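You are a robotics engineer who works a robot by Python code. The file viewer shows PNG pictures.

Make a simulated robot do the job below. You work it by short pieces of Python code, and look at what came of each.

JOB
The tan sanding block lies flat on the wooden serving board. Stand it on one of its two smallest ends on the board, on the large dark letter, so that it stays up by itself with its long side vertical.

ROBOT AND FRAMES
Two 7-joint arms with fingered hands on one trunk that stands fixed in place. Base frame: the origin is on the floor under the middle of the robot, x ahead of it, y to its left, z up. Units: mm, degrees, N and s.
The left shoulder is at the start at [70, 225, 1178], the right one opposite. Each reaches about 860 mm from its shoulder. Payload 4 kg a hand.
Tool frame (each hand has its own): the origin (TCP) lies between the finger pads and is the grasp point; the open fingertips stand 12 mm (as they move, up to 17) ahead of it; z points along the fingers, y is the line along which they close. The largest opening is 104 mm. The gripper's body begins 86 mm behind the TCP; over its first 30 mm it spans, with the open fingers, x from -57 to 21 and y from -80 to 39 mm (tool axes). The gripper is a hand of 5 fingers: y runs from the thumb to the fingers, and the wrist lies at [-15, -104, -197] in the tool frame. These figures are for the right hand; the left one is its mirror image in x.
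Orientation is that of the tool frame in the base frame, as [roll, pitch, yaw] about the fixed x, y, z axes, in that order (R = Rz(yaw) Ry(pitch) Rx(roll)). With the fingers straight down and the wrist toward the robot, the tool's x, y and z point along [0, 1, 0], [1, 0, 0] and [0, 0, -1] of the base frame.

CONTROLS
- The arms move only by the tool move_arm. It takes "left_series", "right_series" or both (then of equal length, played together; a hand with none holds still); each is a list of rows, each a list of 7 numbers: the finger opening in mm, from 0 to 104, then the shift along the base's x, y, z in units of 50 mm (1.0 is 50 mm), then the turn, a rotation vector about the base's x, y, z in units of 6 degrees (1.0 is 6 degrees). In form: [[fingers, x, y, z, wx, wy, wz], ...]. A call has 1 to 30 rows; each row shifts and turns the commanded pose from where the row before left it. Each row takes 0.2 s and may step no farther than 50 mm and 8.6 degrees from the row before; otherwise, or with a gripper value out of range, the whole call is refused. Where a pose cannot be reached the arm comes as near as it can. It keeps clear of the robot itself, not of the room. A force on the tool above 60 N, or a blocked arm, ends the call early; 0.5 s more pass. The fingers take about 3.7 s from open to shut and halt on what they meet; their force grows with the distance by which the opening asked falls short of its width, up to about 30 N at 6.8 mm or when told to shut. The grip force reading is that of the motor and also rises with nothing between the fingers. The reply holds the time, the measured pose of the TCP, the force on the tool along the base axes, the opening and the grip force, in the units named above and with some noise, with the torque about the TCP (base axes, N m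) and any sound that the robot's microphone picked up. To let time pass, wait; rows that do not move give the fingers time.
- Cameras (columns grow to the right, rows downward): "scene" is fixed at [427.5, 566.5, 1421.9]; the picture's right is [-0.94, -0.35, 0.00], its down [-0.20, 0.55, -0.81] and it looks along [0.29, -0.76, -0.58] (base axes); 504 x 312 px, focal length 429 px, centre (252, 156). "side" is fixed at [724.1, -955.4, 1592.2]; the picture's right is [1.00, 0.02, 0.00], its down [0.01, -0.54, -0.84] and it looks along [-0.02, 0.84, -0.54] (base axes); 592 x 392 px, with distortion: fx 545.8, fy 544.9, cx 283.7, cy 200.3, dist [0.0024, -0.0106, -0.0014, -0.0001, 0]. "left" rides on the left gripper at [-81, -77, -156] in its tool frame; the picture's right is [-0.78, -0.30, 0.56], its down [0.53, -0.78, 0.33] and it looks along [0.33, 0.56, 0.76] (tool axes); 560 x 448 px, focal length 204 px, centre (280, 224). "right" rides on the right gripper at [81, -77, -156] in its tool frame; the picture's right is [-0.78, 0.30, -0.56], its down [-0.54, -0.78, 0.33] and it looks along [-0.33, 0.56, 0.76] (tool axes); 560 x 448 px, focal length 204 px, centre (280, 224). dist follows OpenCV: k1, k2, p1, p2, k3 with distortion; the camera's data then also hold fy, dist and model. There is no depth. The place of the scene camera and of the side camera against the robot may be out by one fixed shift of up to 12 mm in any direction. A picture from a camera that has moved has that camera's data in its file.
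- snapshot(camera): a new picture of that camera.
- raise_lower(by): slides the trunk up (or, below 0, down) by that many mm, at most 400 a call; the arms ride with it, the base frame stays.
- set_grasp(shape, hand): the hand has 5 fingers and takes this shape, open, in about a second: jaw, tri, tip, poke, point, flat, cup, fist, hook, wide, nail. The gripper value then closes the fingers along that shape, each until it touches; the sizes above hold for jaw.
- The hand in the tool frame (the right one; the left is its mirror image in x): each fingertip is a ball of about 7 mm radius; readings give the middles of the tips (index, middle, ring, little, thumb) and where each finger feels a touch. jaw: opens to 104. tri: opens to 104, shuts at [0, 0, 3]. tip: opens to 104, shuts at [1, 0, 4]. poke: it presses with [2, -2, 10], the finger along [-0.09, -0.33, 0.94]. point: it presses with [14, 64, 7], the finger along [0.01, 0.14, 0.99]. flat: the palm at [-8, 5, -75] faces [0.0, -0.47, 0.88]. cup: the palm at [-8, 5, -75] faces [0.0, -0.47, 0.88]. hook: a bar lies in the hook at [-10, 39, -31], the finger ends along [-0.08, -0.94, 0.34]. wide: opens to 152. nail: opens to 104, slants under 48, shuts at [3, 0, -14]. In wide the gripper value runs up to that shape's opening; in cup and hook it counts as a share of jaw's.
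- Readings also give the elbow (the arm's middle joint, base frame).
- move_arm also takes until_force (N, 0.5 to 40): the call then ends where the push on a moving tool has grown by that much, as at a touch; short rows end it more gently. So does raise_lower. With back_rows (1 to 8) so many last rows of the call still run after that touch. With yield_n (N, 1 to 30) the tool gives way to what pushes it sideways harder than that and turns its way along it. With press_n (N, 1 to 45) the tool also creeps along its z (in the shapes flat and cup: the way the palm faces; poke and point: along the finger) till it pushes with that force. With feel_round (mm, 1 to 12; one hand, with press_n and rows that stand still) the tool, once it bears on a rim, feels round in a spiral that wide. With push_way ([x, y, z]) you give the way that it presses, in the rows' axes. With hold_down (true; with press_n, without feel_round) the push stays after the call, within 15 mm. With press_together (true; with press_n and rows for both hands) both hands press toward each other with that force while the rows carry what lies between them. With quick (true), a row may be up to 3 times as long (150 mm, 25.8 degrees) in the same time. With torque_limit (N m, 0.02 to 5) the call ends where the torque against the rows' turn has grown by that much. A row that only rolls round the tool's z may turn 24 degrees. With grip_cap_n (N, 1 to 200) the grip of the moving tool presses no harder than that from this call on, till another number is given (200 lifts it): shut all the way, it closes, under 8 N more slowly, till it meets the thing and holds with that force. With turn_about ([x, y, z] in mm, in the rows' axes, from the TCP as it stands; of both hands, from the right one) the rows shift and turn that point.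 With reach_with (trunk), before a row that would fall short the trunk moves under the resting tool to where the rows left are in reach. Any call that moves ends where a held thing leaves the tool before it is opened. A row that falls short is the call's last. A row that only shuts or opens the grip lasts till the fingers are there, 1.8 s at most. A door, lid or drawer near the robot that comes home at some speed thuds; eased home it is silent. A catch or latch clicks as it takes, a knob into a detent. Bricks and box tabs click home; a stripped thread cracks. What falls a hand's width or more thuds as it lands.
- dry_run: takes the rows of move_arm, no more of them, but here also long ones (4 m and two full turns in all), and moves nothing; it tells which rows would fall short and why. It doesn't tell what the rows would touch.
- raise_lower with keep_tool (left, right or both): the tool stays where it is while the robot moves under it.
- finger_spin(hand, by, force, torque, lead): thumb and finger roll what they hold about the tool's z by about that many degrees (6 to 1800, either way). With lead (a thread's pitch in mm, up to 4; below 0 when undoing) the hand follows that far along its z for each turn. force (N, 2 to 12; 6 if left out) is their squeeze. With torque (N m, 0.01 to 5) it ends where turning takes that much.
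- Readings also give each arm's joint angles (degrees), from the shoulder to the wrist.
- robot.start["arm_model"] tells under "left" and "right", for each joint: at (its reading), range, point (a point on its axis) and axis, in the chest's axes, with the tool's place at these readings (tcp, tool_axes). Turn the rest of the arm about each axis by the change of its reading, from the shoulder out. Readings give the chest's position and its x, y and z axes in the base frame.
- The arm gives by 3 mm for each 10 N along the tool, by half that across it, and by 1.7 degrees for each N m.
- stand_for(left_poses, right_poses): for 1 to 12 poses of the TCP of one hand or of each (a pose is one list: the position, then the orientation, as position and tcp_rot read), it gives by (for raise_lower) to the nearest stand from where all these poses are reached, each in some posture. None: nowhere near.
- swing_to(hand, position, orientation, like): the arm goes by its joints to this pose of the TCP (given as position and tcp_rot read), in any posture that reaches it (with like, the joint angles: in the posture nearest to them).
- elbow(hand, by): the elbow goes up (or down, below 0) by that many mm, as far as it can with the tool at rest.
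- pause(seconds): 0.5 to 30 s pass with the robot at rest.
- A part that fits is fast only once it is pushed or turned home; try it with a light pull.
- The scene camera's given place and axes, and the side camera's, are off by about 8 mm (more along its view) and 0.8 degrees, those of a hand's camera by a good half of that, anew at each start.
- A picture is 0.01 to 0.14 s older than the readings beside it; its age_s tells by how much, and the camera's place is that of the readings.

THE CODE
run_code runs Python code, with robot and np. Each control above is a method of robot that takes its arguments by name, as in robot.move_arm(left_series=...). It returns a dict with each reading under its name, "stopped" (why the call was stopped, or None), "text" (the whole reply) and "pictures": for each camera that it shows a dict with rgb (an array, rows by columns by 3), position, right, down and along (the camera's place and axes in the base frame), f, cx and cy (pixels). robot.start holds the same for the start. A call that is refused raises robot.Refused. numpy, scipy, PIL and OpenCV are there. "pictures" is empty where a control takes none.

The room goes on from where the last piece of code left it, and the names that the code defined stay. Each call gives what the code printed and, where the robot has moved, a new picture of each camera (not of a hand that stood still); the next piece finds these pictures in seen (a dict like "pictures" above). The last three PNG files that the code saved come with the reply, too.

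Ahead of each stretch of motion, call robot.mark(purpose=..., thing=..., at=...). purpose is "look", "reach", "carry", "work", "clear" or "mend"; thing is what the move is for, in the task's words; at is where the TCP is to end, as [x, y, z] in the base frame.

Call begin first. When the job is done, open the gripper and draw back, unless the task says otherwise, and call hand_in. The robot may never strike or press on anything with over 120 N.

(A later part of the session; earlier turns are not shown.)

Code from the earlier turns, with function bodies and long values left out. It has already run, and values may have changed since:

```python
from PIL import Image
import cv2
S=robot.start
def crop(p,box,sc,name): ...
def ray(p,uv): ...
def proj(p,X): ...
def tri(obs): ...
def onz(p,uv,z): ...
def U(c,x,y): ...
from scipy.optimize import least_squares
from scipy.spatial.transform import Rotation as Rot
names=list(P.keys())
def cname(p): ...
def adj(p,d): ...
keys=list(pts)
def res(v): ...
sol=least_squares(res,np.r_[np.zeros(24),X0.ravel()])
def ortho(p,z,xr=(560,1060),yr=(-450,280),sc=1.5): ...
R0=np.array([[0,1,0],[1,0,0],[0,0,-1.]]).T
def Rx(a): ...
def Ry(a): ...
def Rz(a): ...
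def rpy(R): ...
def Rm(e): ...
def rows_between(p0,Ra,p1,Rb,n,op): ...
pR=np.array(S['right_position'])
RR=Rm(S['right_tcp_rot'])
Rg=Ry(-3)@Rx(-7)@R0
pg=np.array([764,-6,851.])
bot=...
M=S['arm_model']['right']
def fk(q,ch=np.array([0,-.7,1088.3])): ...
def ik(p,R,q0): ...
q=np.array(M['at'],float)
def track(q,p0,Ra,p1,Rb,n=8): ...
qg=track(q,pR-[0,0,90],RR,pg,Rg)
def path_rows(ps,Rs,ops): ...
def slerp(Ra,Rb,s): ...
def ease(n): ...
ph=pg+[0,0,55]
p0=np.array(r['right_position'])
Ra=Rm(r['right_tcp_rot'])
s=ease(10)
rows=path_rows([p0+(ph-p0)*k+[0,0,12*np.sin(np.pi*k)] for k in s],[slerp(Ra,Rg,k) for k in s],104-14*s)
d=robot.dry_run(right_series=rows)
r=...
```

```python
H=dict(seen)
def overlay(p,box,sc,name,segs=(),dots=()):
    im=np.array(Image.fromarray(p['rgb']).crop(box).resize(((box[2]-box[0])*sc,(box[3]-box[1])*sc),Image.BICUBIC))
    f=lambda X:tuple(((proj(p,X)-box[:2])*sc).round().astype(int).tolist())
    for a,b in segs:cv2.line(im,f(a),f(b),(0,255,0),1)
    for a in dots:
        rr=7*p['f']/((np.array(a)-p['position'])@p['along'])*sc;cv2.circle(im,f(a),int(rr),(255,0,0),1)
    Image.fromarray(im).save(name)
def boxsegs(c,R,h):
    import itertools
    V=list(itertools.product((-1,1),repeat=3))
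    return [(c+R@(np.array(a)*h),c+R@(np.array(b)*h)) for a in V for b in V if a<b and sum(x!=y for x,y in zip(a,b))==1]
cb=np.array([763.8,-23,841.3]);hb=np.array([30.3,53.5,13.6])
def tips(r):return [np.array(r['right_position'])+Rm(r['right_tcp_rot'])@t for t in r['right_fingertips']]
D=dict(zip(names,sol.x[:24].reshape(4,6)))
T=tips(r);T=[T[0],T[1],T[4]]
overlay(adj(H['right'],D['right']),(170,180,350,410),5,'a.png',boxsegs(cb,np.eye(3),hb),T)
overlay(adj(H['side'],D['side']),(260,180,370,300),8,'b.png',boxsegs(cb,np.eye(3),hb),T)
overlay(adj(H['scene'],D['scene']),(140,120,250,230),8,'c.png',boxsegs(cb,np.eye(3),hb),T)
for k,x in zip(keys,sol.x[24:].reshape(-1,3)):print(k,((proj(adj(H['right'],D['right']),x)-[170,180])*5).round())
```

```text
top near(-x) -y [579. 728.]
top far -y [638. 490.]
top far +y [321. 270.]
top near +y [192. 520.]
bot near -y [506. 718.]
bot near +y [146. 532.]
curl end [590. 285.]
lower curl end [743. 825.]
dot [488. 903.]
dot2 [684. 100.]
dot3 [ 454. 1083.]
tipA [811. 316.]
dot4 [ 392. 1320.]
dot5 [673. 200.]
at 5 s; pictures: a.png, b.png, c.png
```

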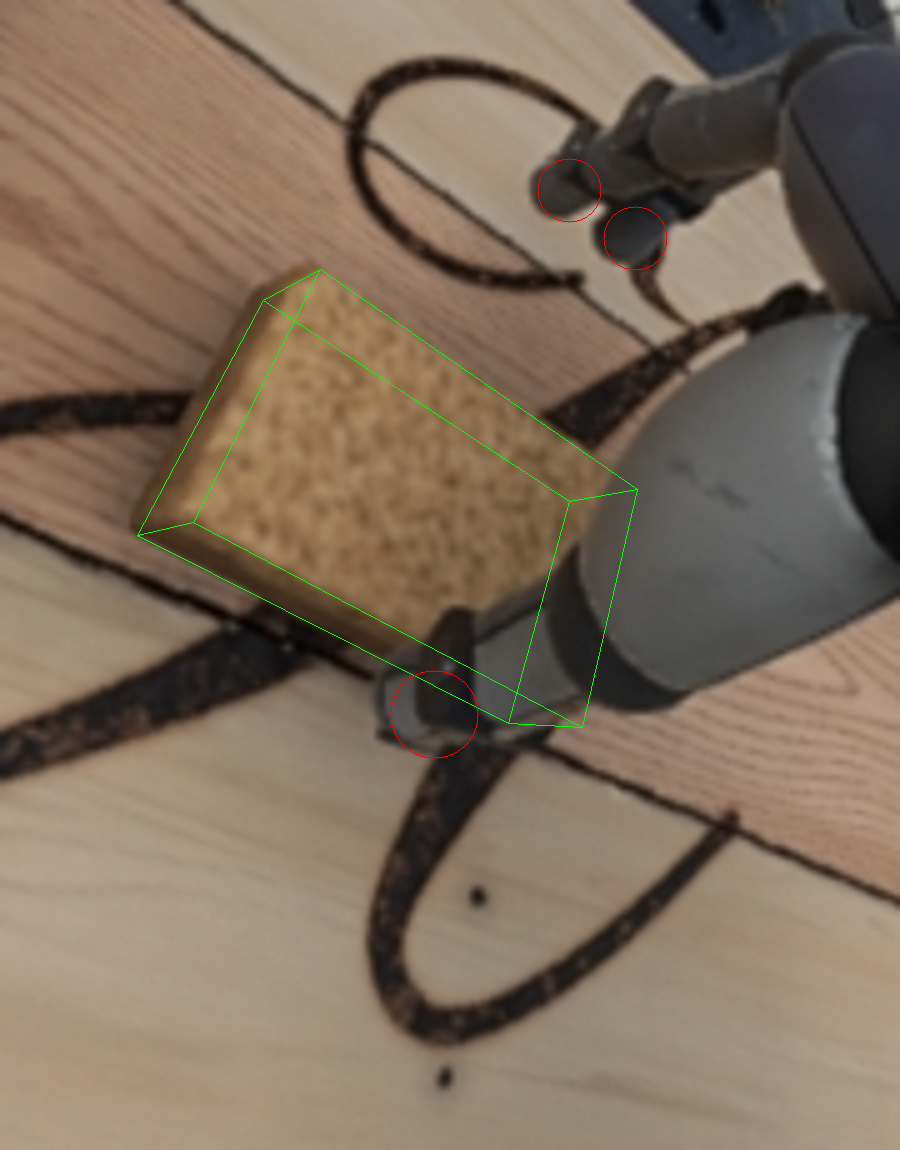

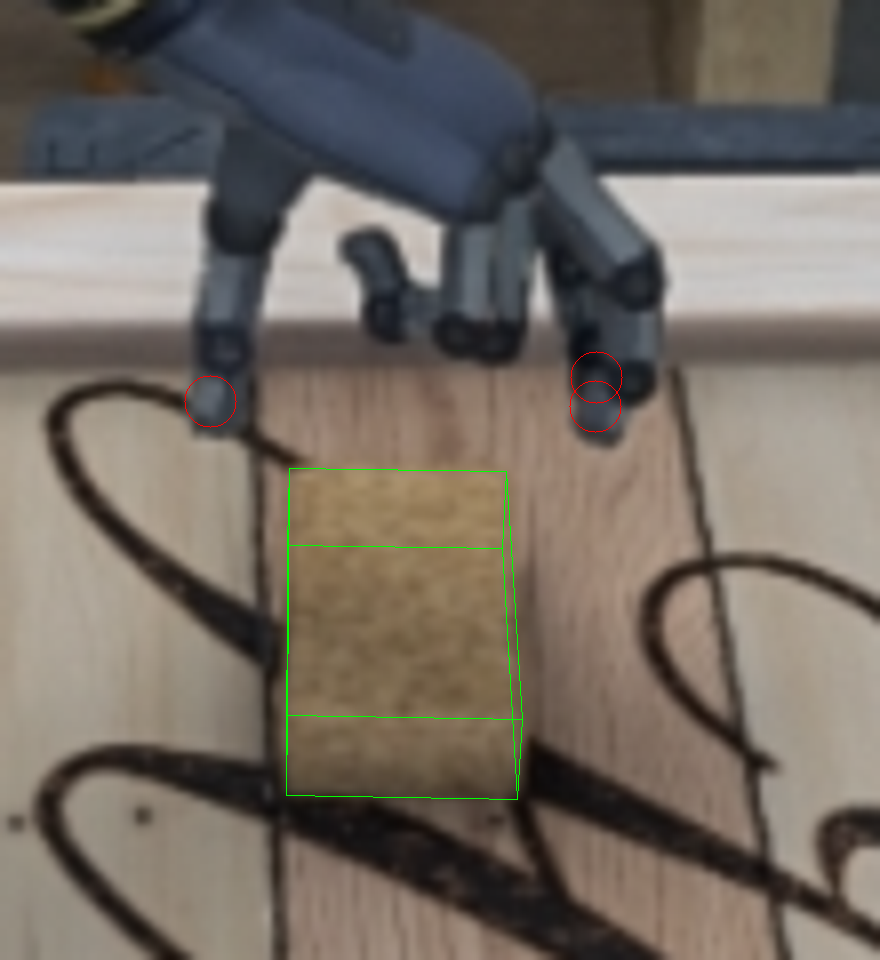

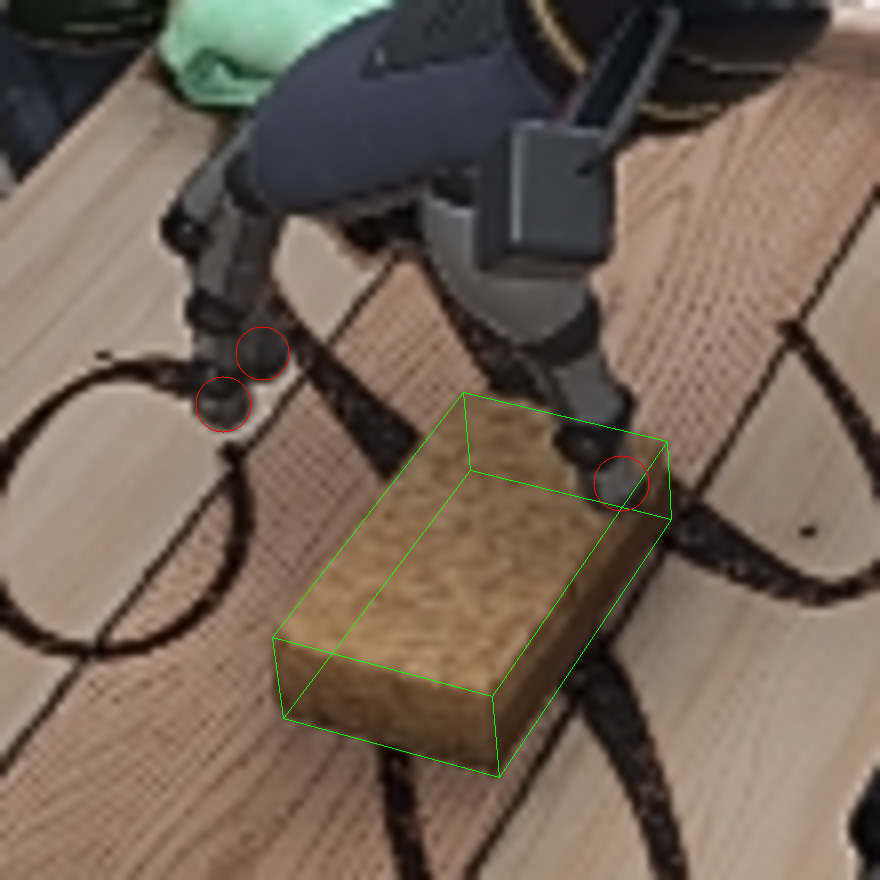

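```python
s=ease(5)
rows=path_rows([np.array([0.3,-2,-58.5])*k for k in s],[Rg]*6,90-8*s)
r=robot.move_arm(right_series=rows)
def show(r):print('\n'.join(l for l in r['text'].split('\n') if not l.startswith(('left','chest','trunk'))),'\nstopped',r['stopped'])
show(r)
if r['stopped'] is None and abs(r['right_ft_force'][2])<4:
    r=robot.move_arm(right_series=[[45,0,0,0,0,0,0]]*2,grip_cap_n=14);show(r)
    G=r['pictures']
    T=tips(r);T=[T[0],T[1],T[4]]
    overlay(adj(G['side'],D['side']),(260,190,370,310),8,'b.png',boxsegs(cb,np.eye(3),hb),T)
    overlay(adj(G['scene'],D['scene']),(140,120,250,230),8,'c.png',boxsegs(cb,np.eye(3),hb),T)
    overlay(adj(G['right'],D['right']),(190,180,370,360),5,'a.png',boxsegs(cb,np.eye(3),hb),T)
```

```text
clock: 6.6
right_position: [762.6, -6.4, 846.8]
right_tcp_rot: [177.1, 7.0, 89.8]
right_ft_force: [-1.1, 0.0, -0.4]
right_wrist_torque: [-0.01, 0.03, -0.01]
right_opening: 84.5
right_gripper_force: 0.1
right_shape: tri
right_fingertips: [[9.6, 47.6, 4.2], [-9.6, 48.3, 4.0], [-25.4, -6.8, -56.4], [-36.4, -8.3, -62.3], [-0.3, -48.3, 2.8]]
right_joint angles: [83.4, -4.7, -84.3, 34.3, -131.5, 62.4, -134.6]
right_elbow: [395.7, -178.7, 1055.2]
right joints allow a turn about the tool's z of: [20.0, -20.0] 
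stopped None
clock: 8.3
right_position: [762.7, -6.8, 846.7]
right_tcp_rot: [177.1, 7.0, 89.8]
right_ft_force: [0.5, -0.9, -0.1]
right_mean force: [0.29, 0.16, -0.06]
right_wrist_torque: [-0.01, -0.01, 0.0]
right_opening: 57.1
right_gripper_force: 14.0
right_shape: tri
right_fingertips: [[8.8, 33.8, 4.2], [-7.8, 33.2, 4.0], [-24.8, -7.6, -61.6], [-35.6, -7.6, -68.3], [0.9, -37.8, 3.1]]
right_touch: [[8.9, 29.2, 3.9], [-7.6, 29.0, 4.1], -, -, [1.1, -33.2, 4.0]]
right_joint angles: [83.4, -4.7, -84.3, 34.3, -131.5, 62.4, -134.6]
right_elbow: [395.7, -178.7, 1055.2]
right joints allow a turn about the tool's z of: [20.0, -20.0] 
stopped None
Traceback (most recent call last):
  File "code9", line 11, in <module>
    overlay(adj(G['side'],D['side']),(260,190,370,310),8,'b.png',boxsegs(cb,np.eye(3),hb),T)
                ~^^^^^^^^
KeyError: 'side'
at 8 s; pictures: scene, right, side
```

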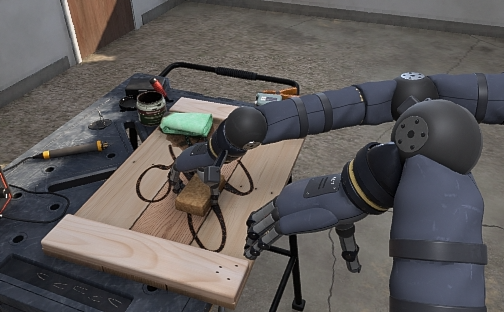

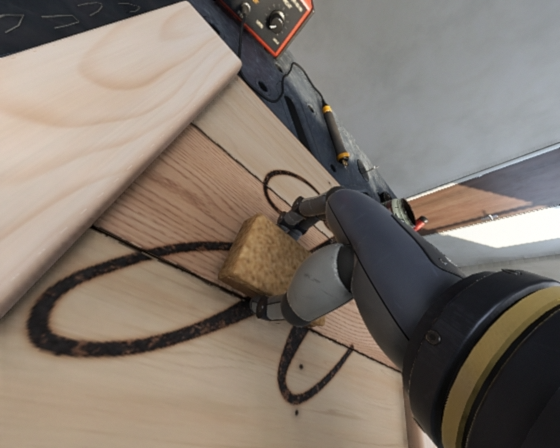

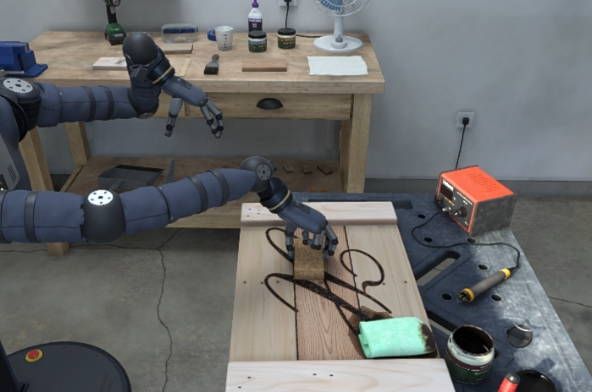

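```python
G=dict(seen);rg=r
cb=np.array([761.0,-23,841.3])
overlay(adj(G['side'],D['side']),(260,190,370,310),8,'b.png',boxsegs(cb,np.eye(3),hb),T)
overlay(adj(G['scene'],D['scene']),(140,120,250,230),8,'c.png',boxsegs(cb,np.eye(3),hb),T)
overlay(adj(G['right'],D['right']),(190,180,370,360),5,'a.png',boxsegs(cb,np.eye(3),hb),T)
p0=np.array(r['right_position']);Ra=Rm(r['right_tcp_rot'])
Q=Rz(-18)@Rx(90);Rp=Q@Ra
cend=np.array([790,-92,827.7+53.5+16])
pe=cend+Q@(p0-cb)
n=20
t=np.linspace(0,1,n+1)
def sm(x):x=np.clip(x,0,1);return 0.35*x+0.65*(3*x*x-2*x**3)
sr=sm((t-0.12)/0.85); sxy=sm((t-0.1)/0.9)
zz=p0[2]+(pe[2]+12-p0[2])*sm(t/0.5)-12*sm((t-0.65)/0.35)
ps=[np.r_[p0[:2]+(pe-p0)[:2]*a,z] for a,z in zip(sxy,zz)];Rs=[slerp(Ra,Rp,k) for k in sr]
import itertools
V=np.array(list(itertools.product((-1,1),repeat=3)))*hb
print([round(float(min((p+R@Ra.T@(cb+v-p0))[2] for v in V)-827.7)) for p,R in zip(ps,Rs)])
rows=path_rows(ps,Rs,45)
print(pe,max(np.linalg.norm(x[4:])*6 for x in rows))
print(robot.dry_run(right_series=rows+[[45,0,0,-.2,0,0,0]]*2)['text'])
```

```text
[0, 4, 11, 18, 23, 29, 33, 36, 38, 39, 37, 33, 29, 26, 24, 22, 20, 18, 17, 17, 16]
[789.94810431 -97.66103408 913.4       ] 7.106344908361139
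every row is in reach
right fingertips at the last pose, as now bent (base frame): [[824.0, -105.0, 901.0], [823.0, -107.0, 885.0], [762.0, -155.0, 878.0], [758.0, -162.0, 866.0], [757.0, -81.0, 894.0]]
at 8 s; pictures: scene, side, b.png, c.png, a.png
```

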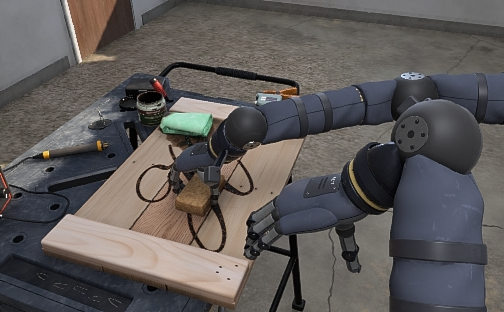

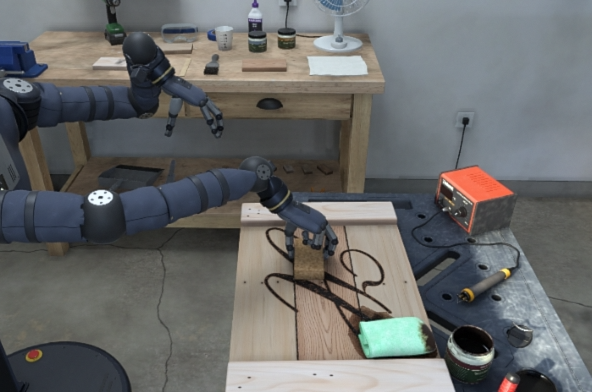

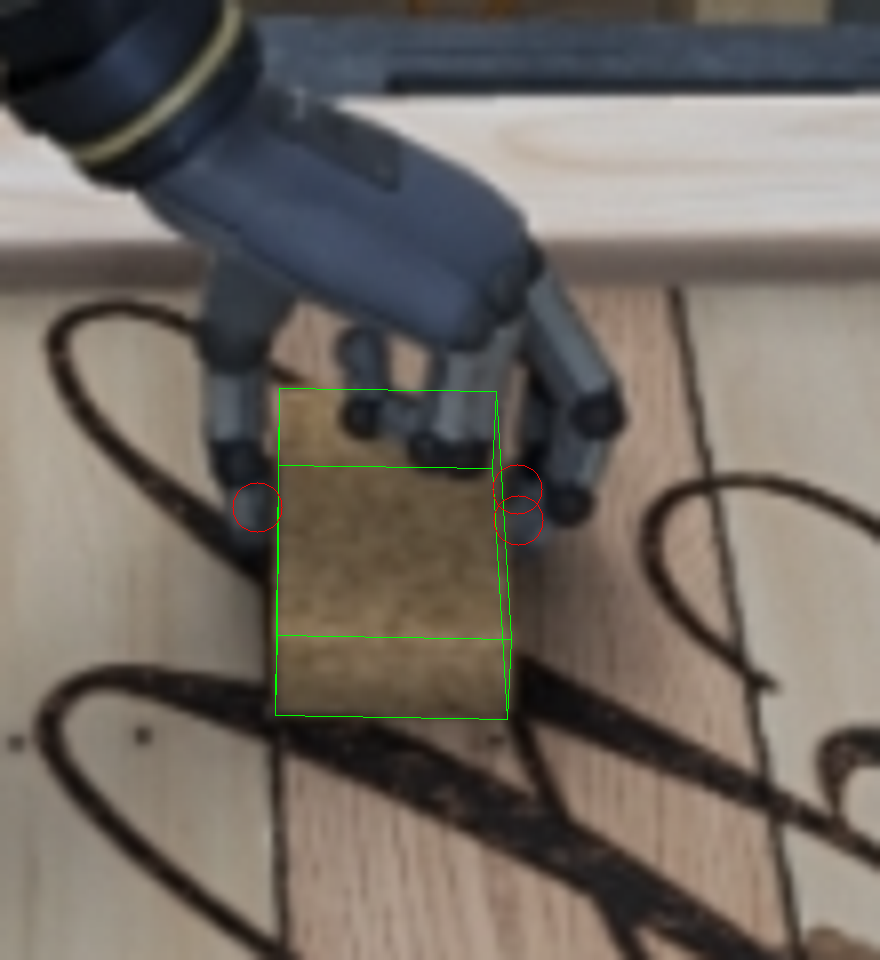

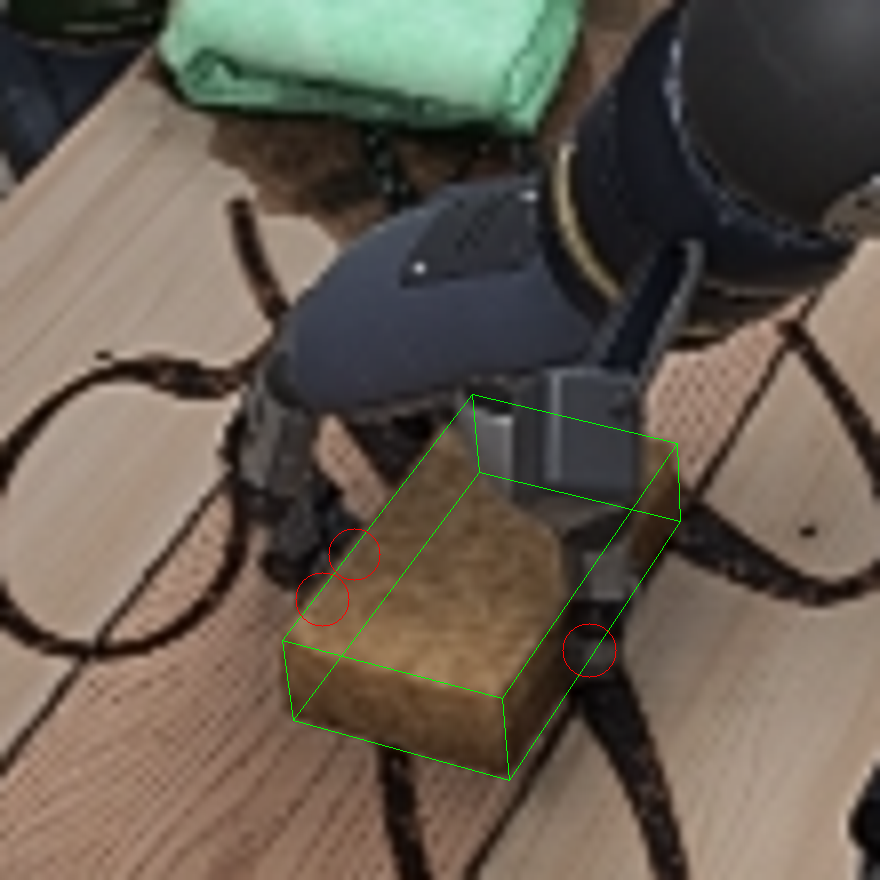

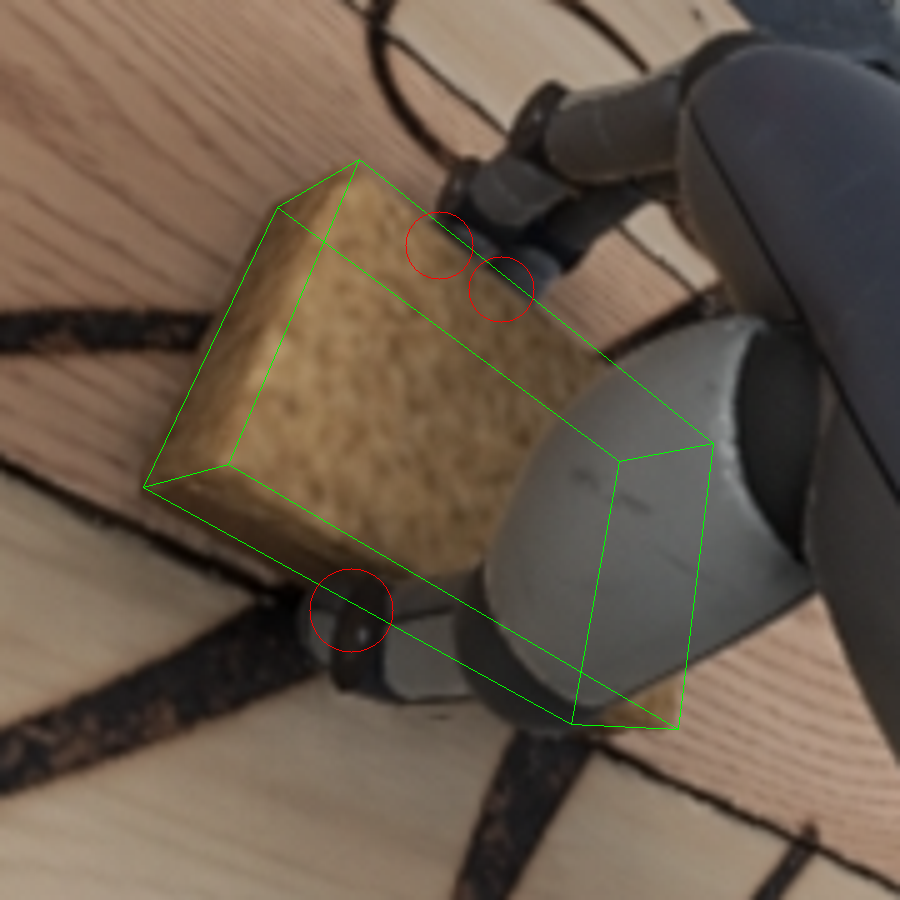

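```python
robot.mark(purpose="carry",thing="tan sanding block",at=[float(v) for v in pe-[0,0,16]])
c_t=Ra.T@(cb-p0);R_t=Ra.T
r=robot.move_arm(right_series=rows);show(r)
def adjh(p,Rtool):
    d=D['right'];A=Rtool@RR.T
    return adj(p,np.r_[A@d[:3],A@d[3:]])
def check(r):
    p=np.array(r['right_position']);R=Rm(r['right_tcp_rot'])
    sg=boxsegs(p+R@c_t,R@R_t,hb);print('block centre',p+R@c_t,'long axis',(R@R_t)[:,1])
    K={c:robot.snapshot(camera=c)['pictures'][c] for c in('side','scene','right','left')}
    overlay(adj(K['side'],D['side']),(270,210,380,320),8,'b.png',sg)
    overlay(adj(K['scene'],D['scene']),(150,90,260,200),8,'c.png',sg)
    overlay(adjh(K['right'],R),(190,180,370,360),5,'a.png',sg)
    return K
K=check(r)
```

```text
clock: 12.6
right_position: [792.6, -97.7, 913.9]
right_tcp_rot: [178.4, -83.0, 70.6]
right_ft_force: [-0.1, 0.5, 0.5]
right_wrist_torque: [-0.02, 0.03, 0.01]
right_opening: 56.4
right_gripper_force: 14.2
right_shape: tri
right_fingertips: [[9.1, 32.6, 3.9], [-7.8, 33.2, 4.0], [-24.6, -3.5, -66.3], [-36.8, -6.2, -69.3], [0.9, -37.8, 3.1]]
right_touch: [[9.2, 29.0, 4.1], [-8.1, 28.3, 3.9], -, -, [1.1, -33.1, 4.0]]
right_joint angles: [53.8, 23.0, -45.1, 58.6, -82.0, 14.3, -145.2]
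right_elbow: [326.4, -342.5, 913.9]
right joints allow a turn about the tool's z of: [0.0, 0.0] 
stopped None
block centre [792.6740657 -92.042251  897.6989386] long axis [-6.99490068e-04  1.96002678e-04  9.99999736e-01]
at 13 s; pictures: scene, right, side, b.png, c.png, a.png
```

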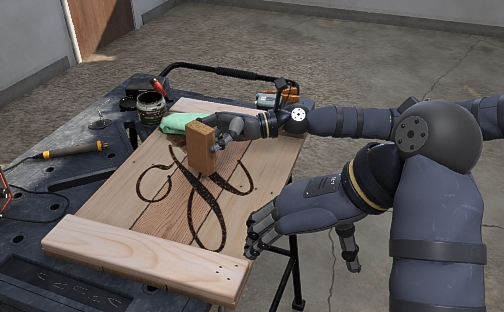

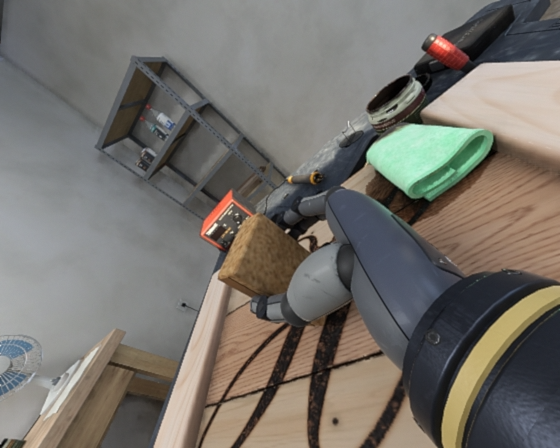

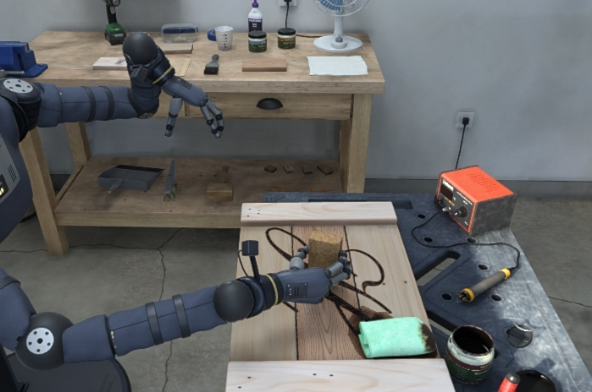

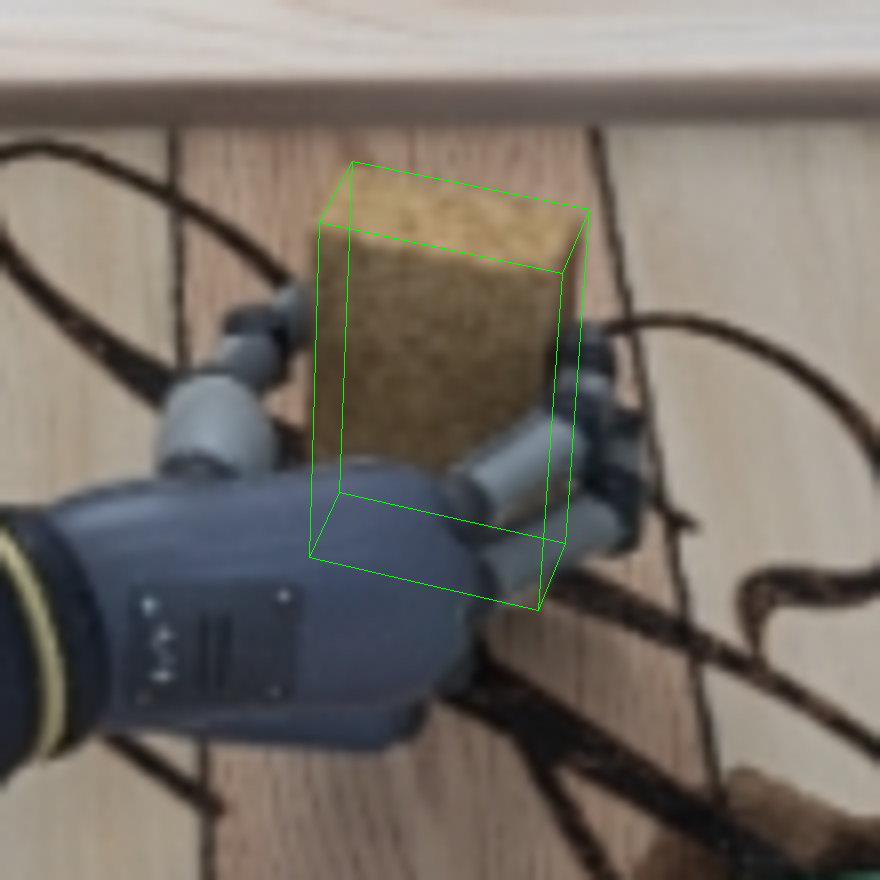

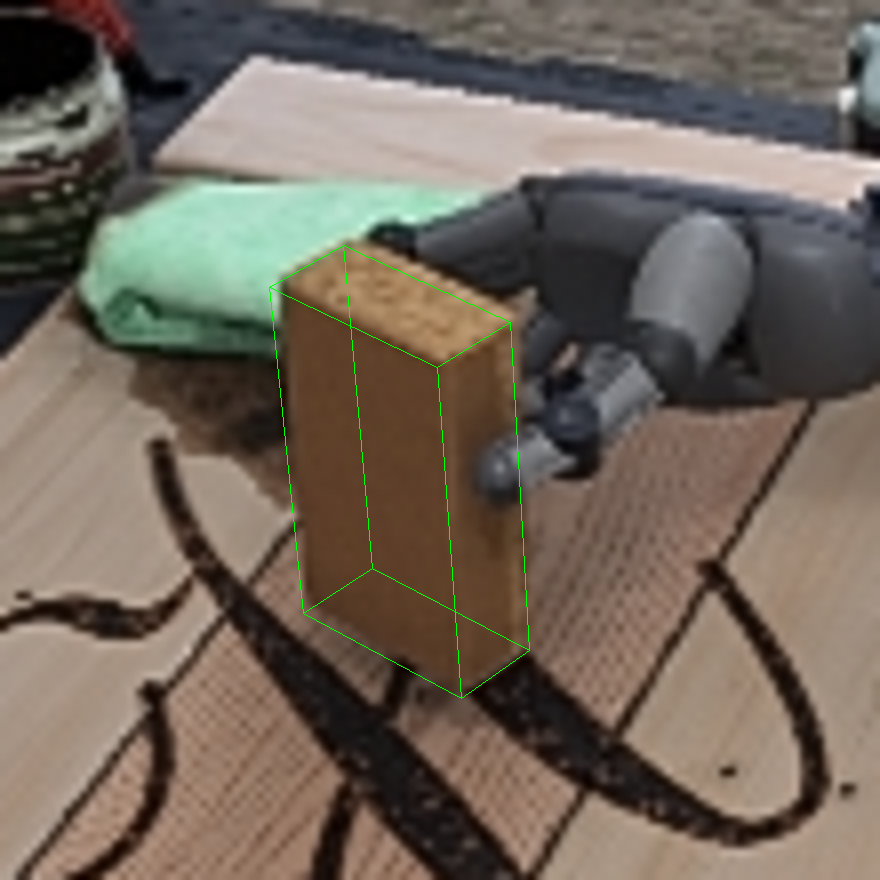

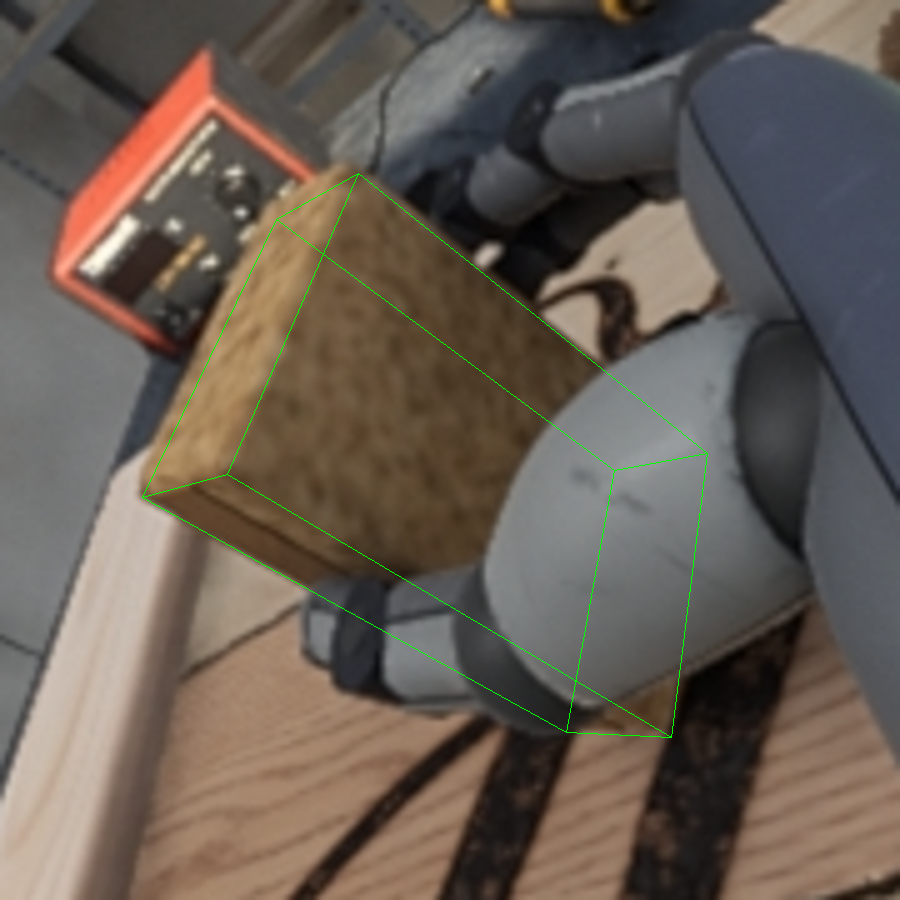

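```python
rows=[[45,-.01 if i<4 else 0,0,-d/50,0,0,0] for i,d in enumerate((4,4,3,2,1.5,1.5,1.5,1.5,1.5,1.5,1.5))]
r=robot.move_arm(right_series=rows,until_force=2.5);show(r)
K=check(r)
```

```text
clock: 15.3
right_position: [789.2, -96.7, 895.7]
right_tcp_rot: [177.6, -83.0, 71.4]
right_ft_force: [0.4, 0.8, 2.3]
right_wrist_torque: [-0.01, -0.03, -0.02]
right_opening: 54.6
right_gripper_force: 14.2
right_shape: tri
right_fingertips: [[9.1, 32.6, 3.9], [-7.8, 33.2, 4.0], [-24.6, -3.5, -66.3], [-36.8, -6.2, -69.3], [0.7, -38.6, 3.1]]
right_touch: [[9.1, 29.5, 4.3], [-7.8, 28.4, 4.5], -, -, [0.2, -33.9, 2.8]]
right_joint angles: [51.2, 21.2, -41.6, 57.3, -79.3, 15.1, -152.1]
right_elbow: [324.7, -333.1, 902.0]
right joints allow a turn about the tool's z of: [0.0, 0.0]
stopped in row 11 (right hand): the force on the tool changed by as much as was asked; the commanded pose now lies on the row's line, as far along as the tool got 
stopped stopped in row 11 (right hand): the force on the tool changed by as much as was asked; the commanded pose now lies on the row's line, as far along as the tool got
block centre [789.29954562 -91.05121799 879.49594642] long axis [-2.30843474e-03  7.49833289e-04  9.99997054e-01]
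at 15 s; pictures: scene, right, side, b.png, c.png, a.png
```

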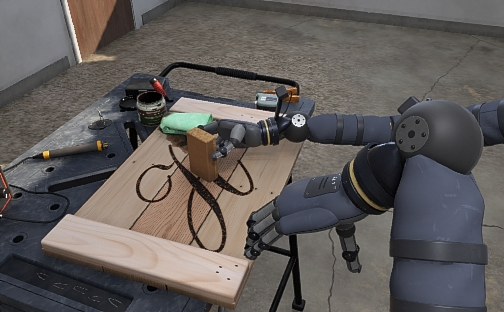

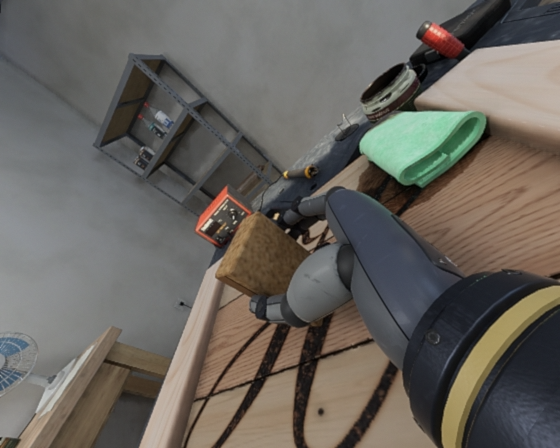

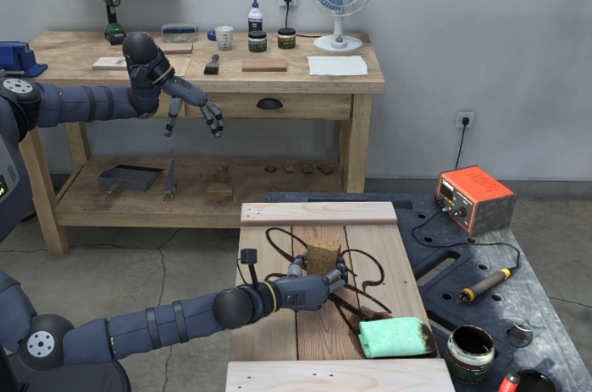

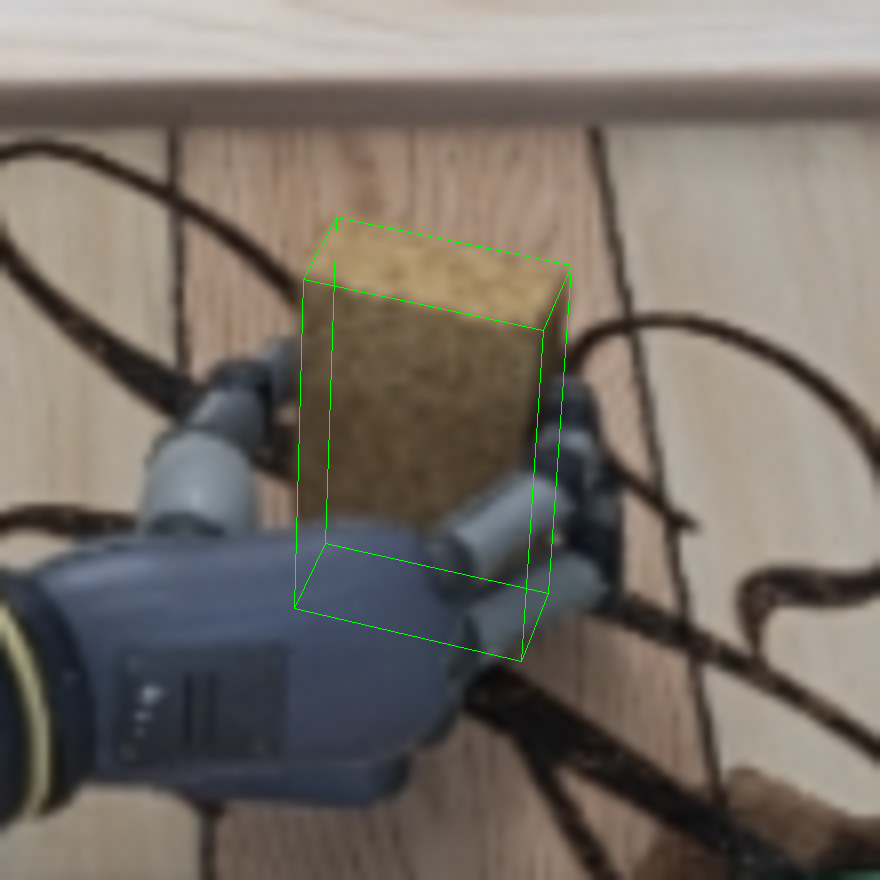

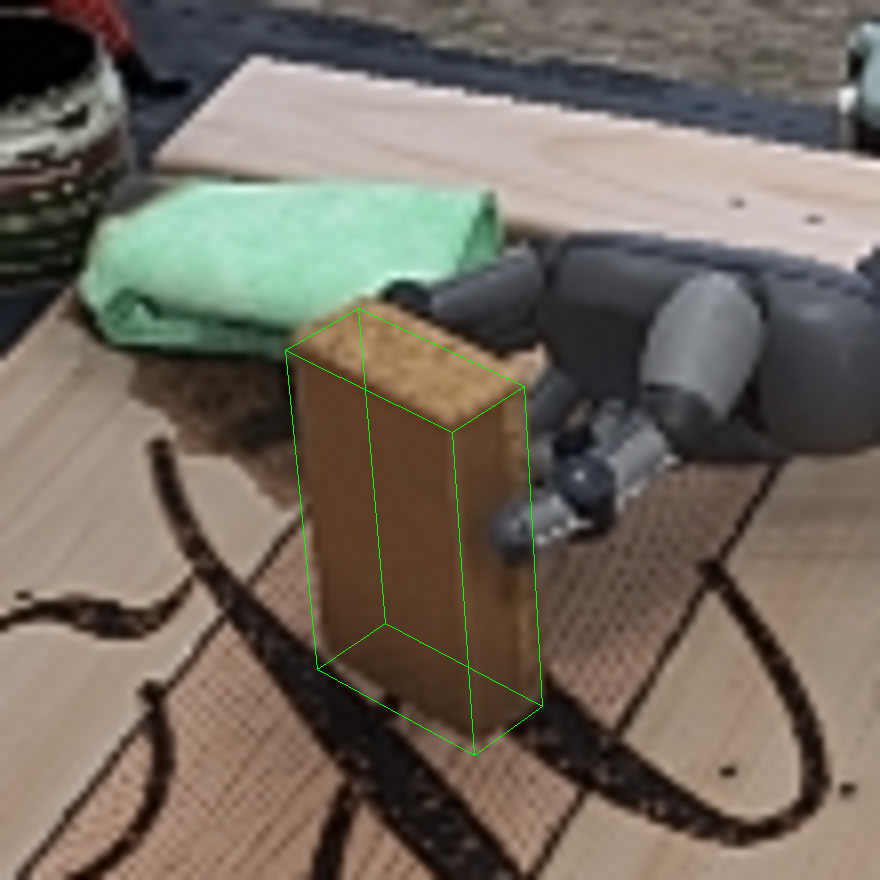

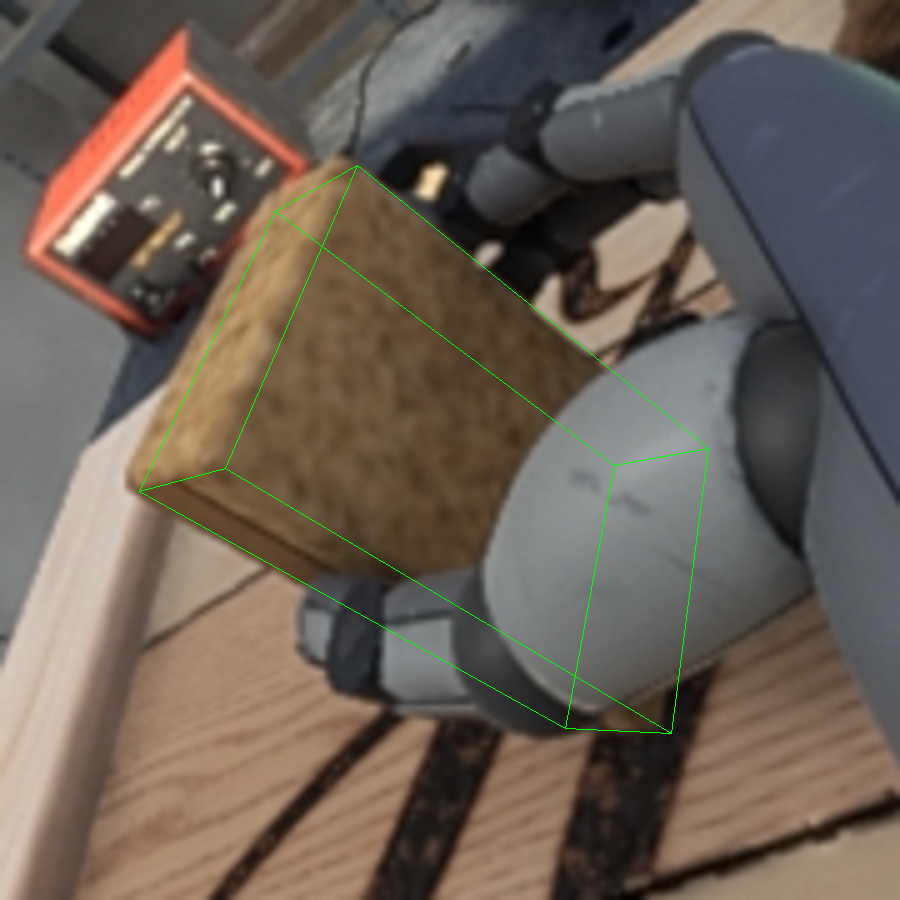

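```python
p0=np.array(r['right_position']);Ra=Rm(r['right_tcp_rot'])
back=-(Rz(-18)@[0,1,0])
p1=p0+back*60+[0,0,40];p2=np.array([700,-175,1015.])
s=ease(10)
ps=[(1-k)**2*p0+2*k*(1-k)*p1+k*k*p2 for k in s]
rows=path_rows(ps,[Ra]*11,92)
d=robot.dry_run(right_series=rows);print(d['text'])
robot.mark(purpose="clear",thing="tan sanding block",at=[float(v) for v in p2])
r=robot.move_arm(right_series=[[92,0,0,0,0,0,0]]);show(r)
if 'every row' in d['text'] and r['right_opening']>80:
    r=robot.move_arm(right_series=rows);show(r)
K={c:robot.snapshot(camera=c)['pictures'][c] for c in('side','scene','right','left')}
sg=boxsegs(np.array([788.5,-91,881.2]),Q,hb)
overlay(adj(K['side'],D['side']),(270,210,380,320),8,'b.png',sg)
overlay(adj(K['scene'],D['scene']),(150,90,260,200),8,'c.png',sg)
```

```text
every row is in reach
right fingertips at the last pose, as now bent (base frame): [[733.0, -183.0, 1023.0], [732.0, -185.0, 1006.0], [672.0, -239.0, 998.0], [668.0, -243.0, 986.0], [665.0, -160.0, 1015.0]]
clock: 16.8
right_position: [789.4, -96.8, 895.2]
right_tcp_rot: [177.6, -83.0, 71.4]
right_ft_force: [-0.2, 0.5, 0.0]
right_mean force: [-0.03, 0.06, 0.61]
right_wrist_torque: [0.0, -0.02, 0.02]
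right_opening: 92.9
right_gripper_force: 0.1
right_shape: tri
right_fingertips: [[9.0, 53.0, 3.4], [-9.5, 52.7, 4.1], [-25.6, -5.5, -57.4], [-37.2, -8.3, -62.7], [0.9, -53.2, 2.9]]
right_joint angles: [51.2, 21.2, -41.5, 57.2, -79.2, 15.2, -152.1]
right_elbow: [324.7, -333.1, 902.0]
right joints allow a turn about the tool's z of: [0.0, 0.0] 
stopped None
clock: 19.2
right_position: [701.1, -176.1, 1015.4]
right_tcp_rot: [178.2, -82.9, 70.7]
right_ft_force: [0.1, -0.5, -0.5]
right_wrist_torque: [-0.03, 0.01, -0.01]
right_opening: 92.7
right_gripper_force: 0.1
right_shape: tri
right_fingertips: [[9.0, 53.0, 3.4], [-9.5, 52.7, 4.1], [-25.0, -7.1, -54.3], [-37.4, -7.6, -61.6], [0.9, -53.2, 2.9]]
right_joint angles: [53.1, 48.3, -46.7, 91.0, -111.1, 18.8, -97.3]
right_elbow: [265.4, -461.7, 961.0]
right joints allow a turn about the tool's z of: [130.0, -10.0] 
stopped None
at 19 s; pictures: scene, right, side, b.png, c.png
```

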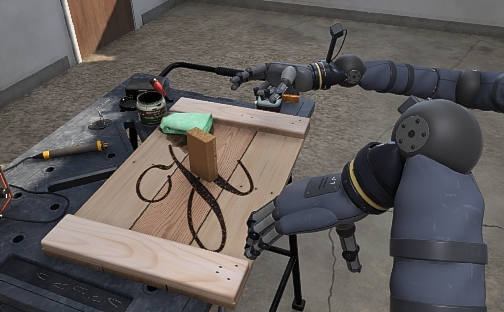

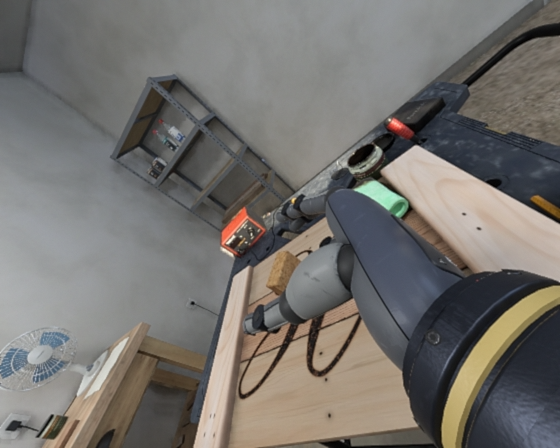

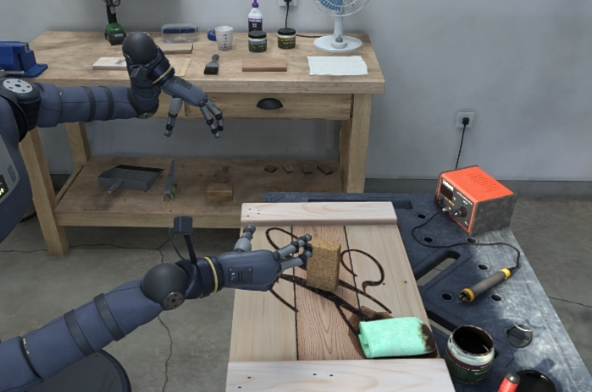

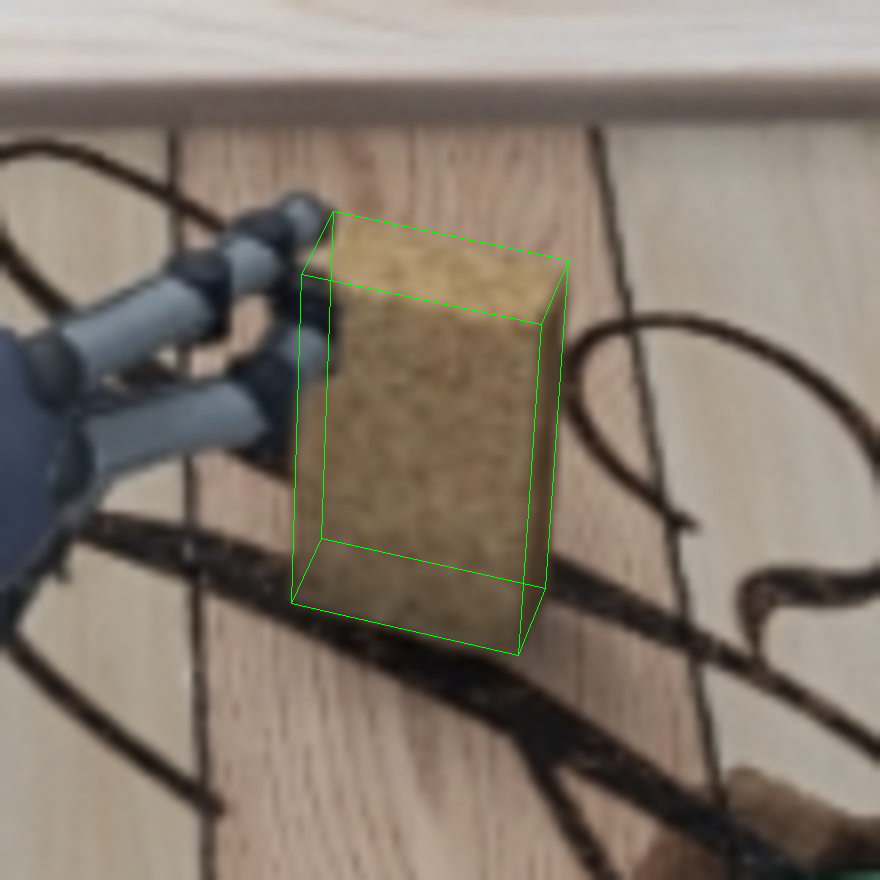

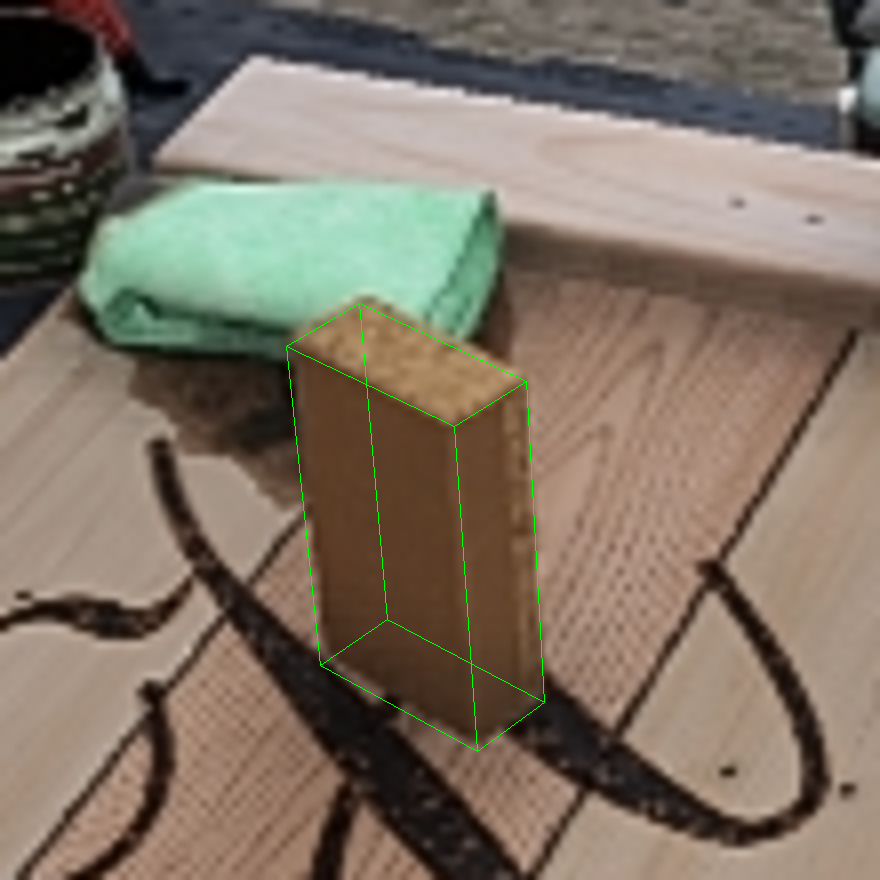

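Request:
hand_in()

```text
Handed in.
```

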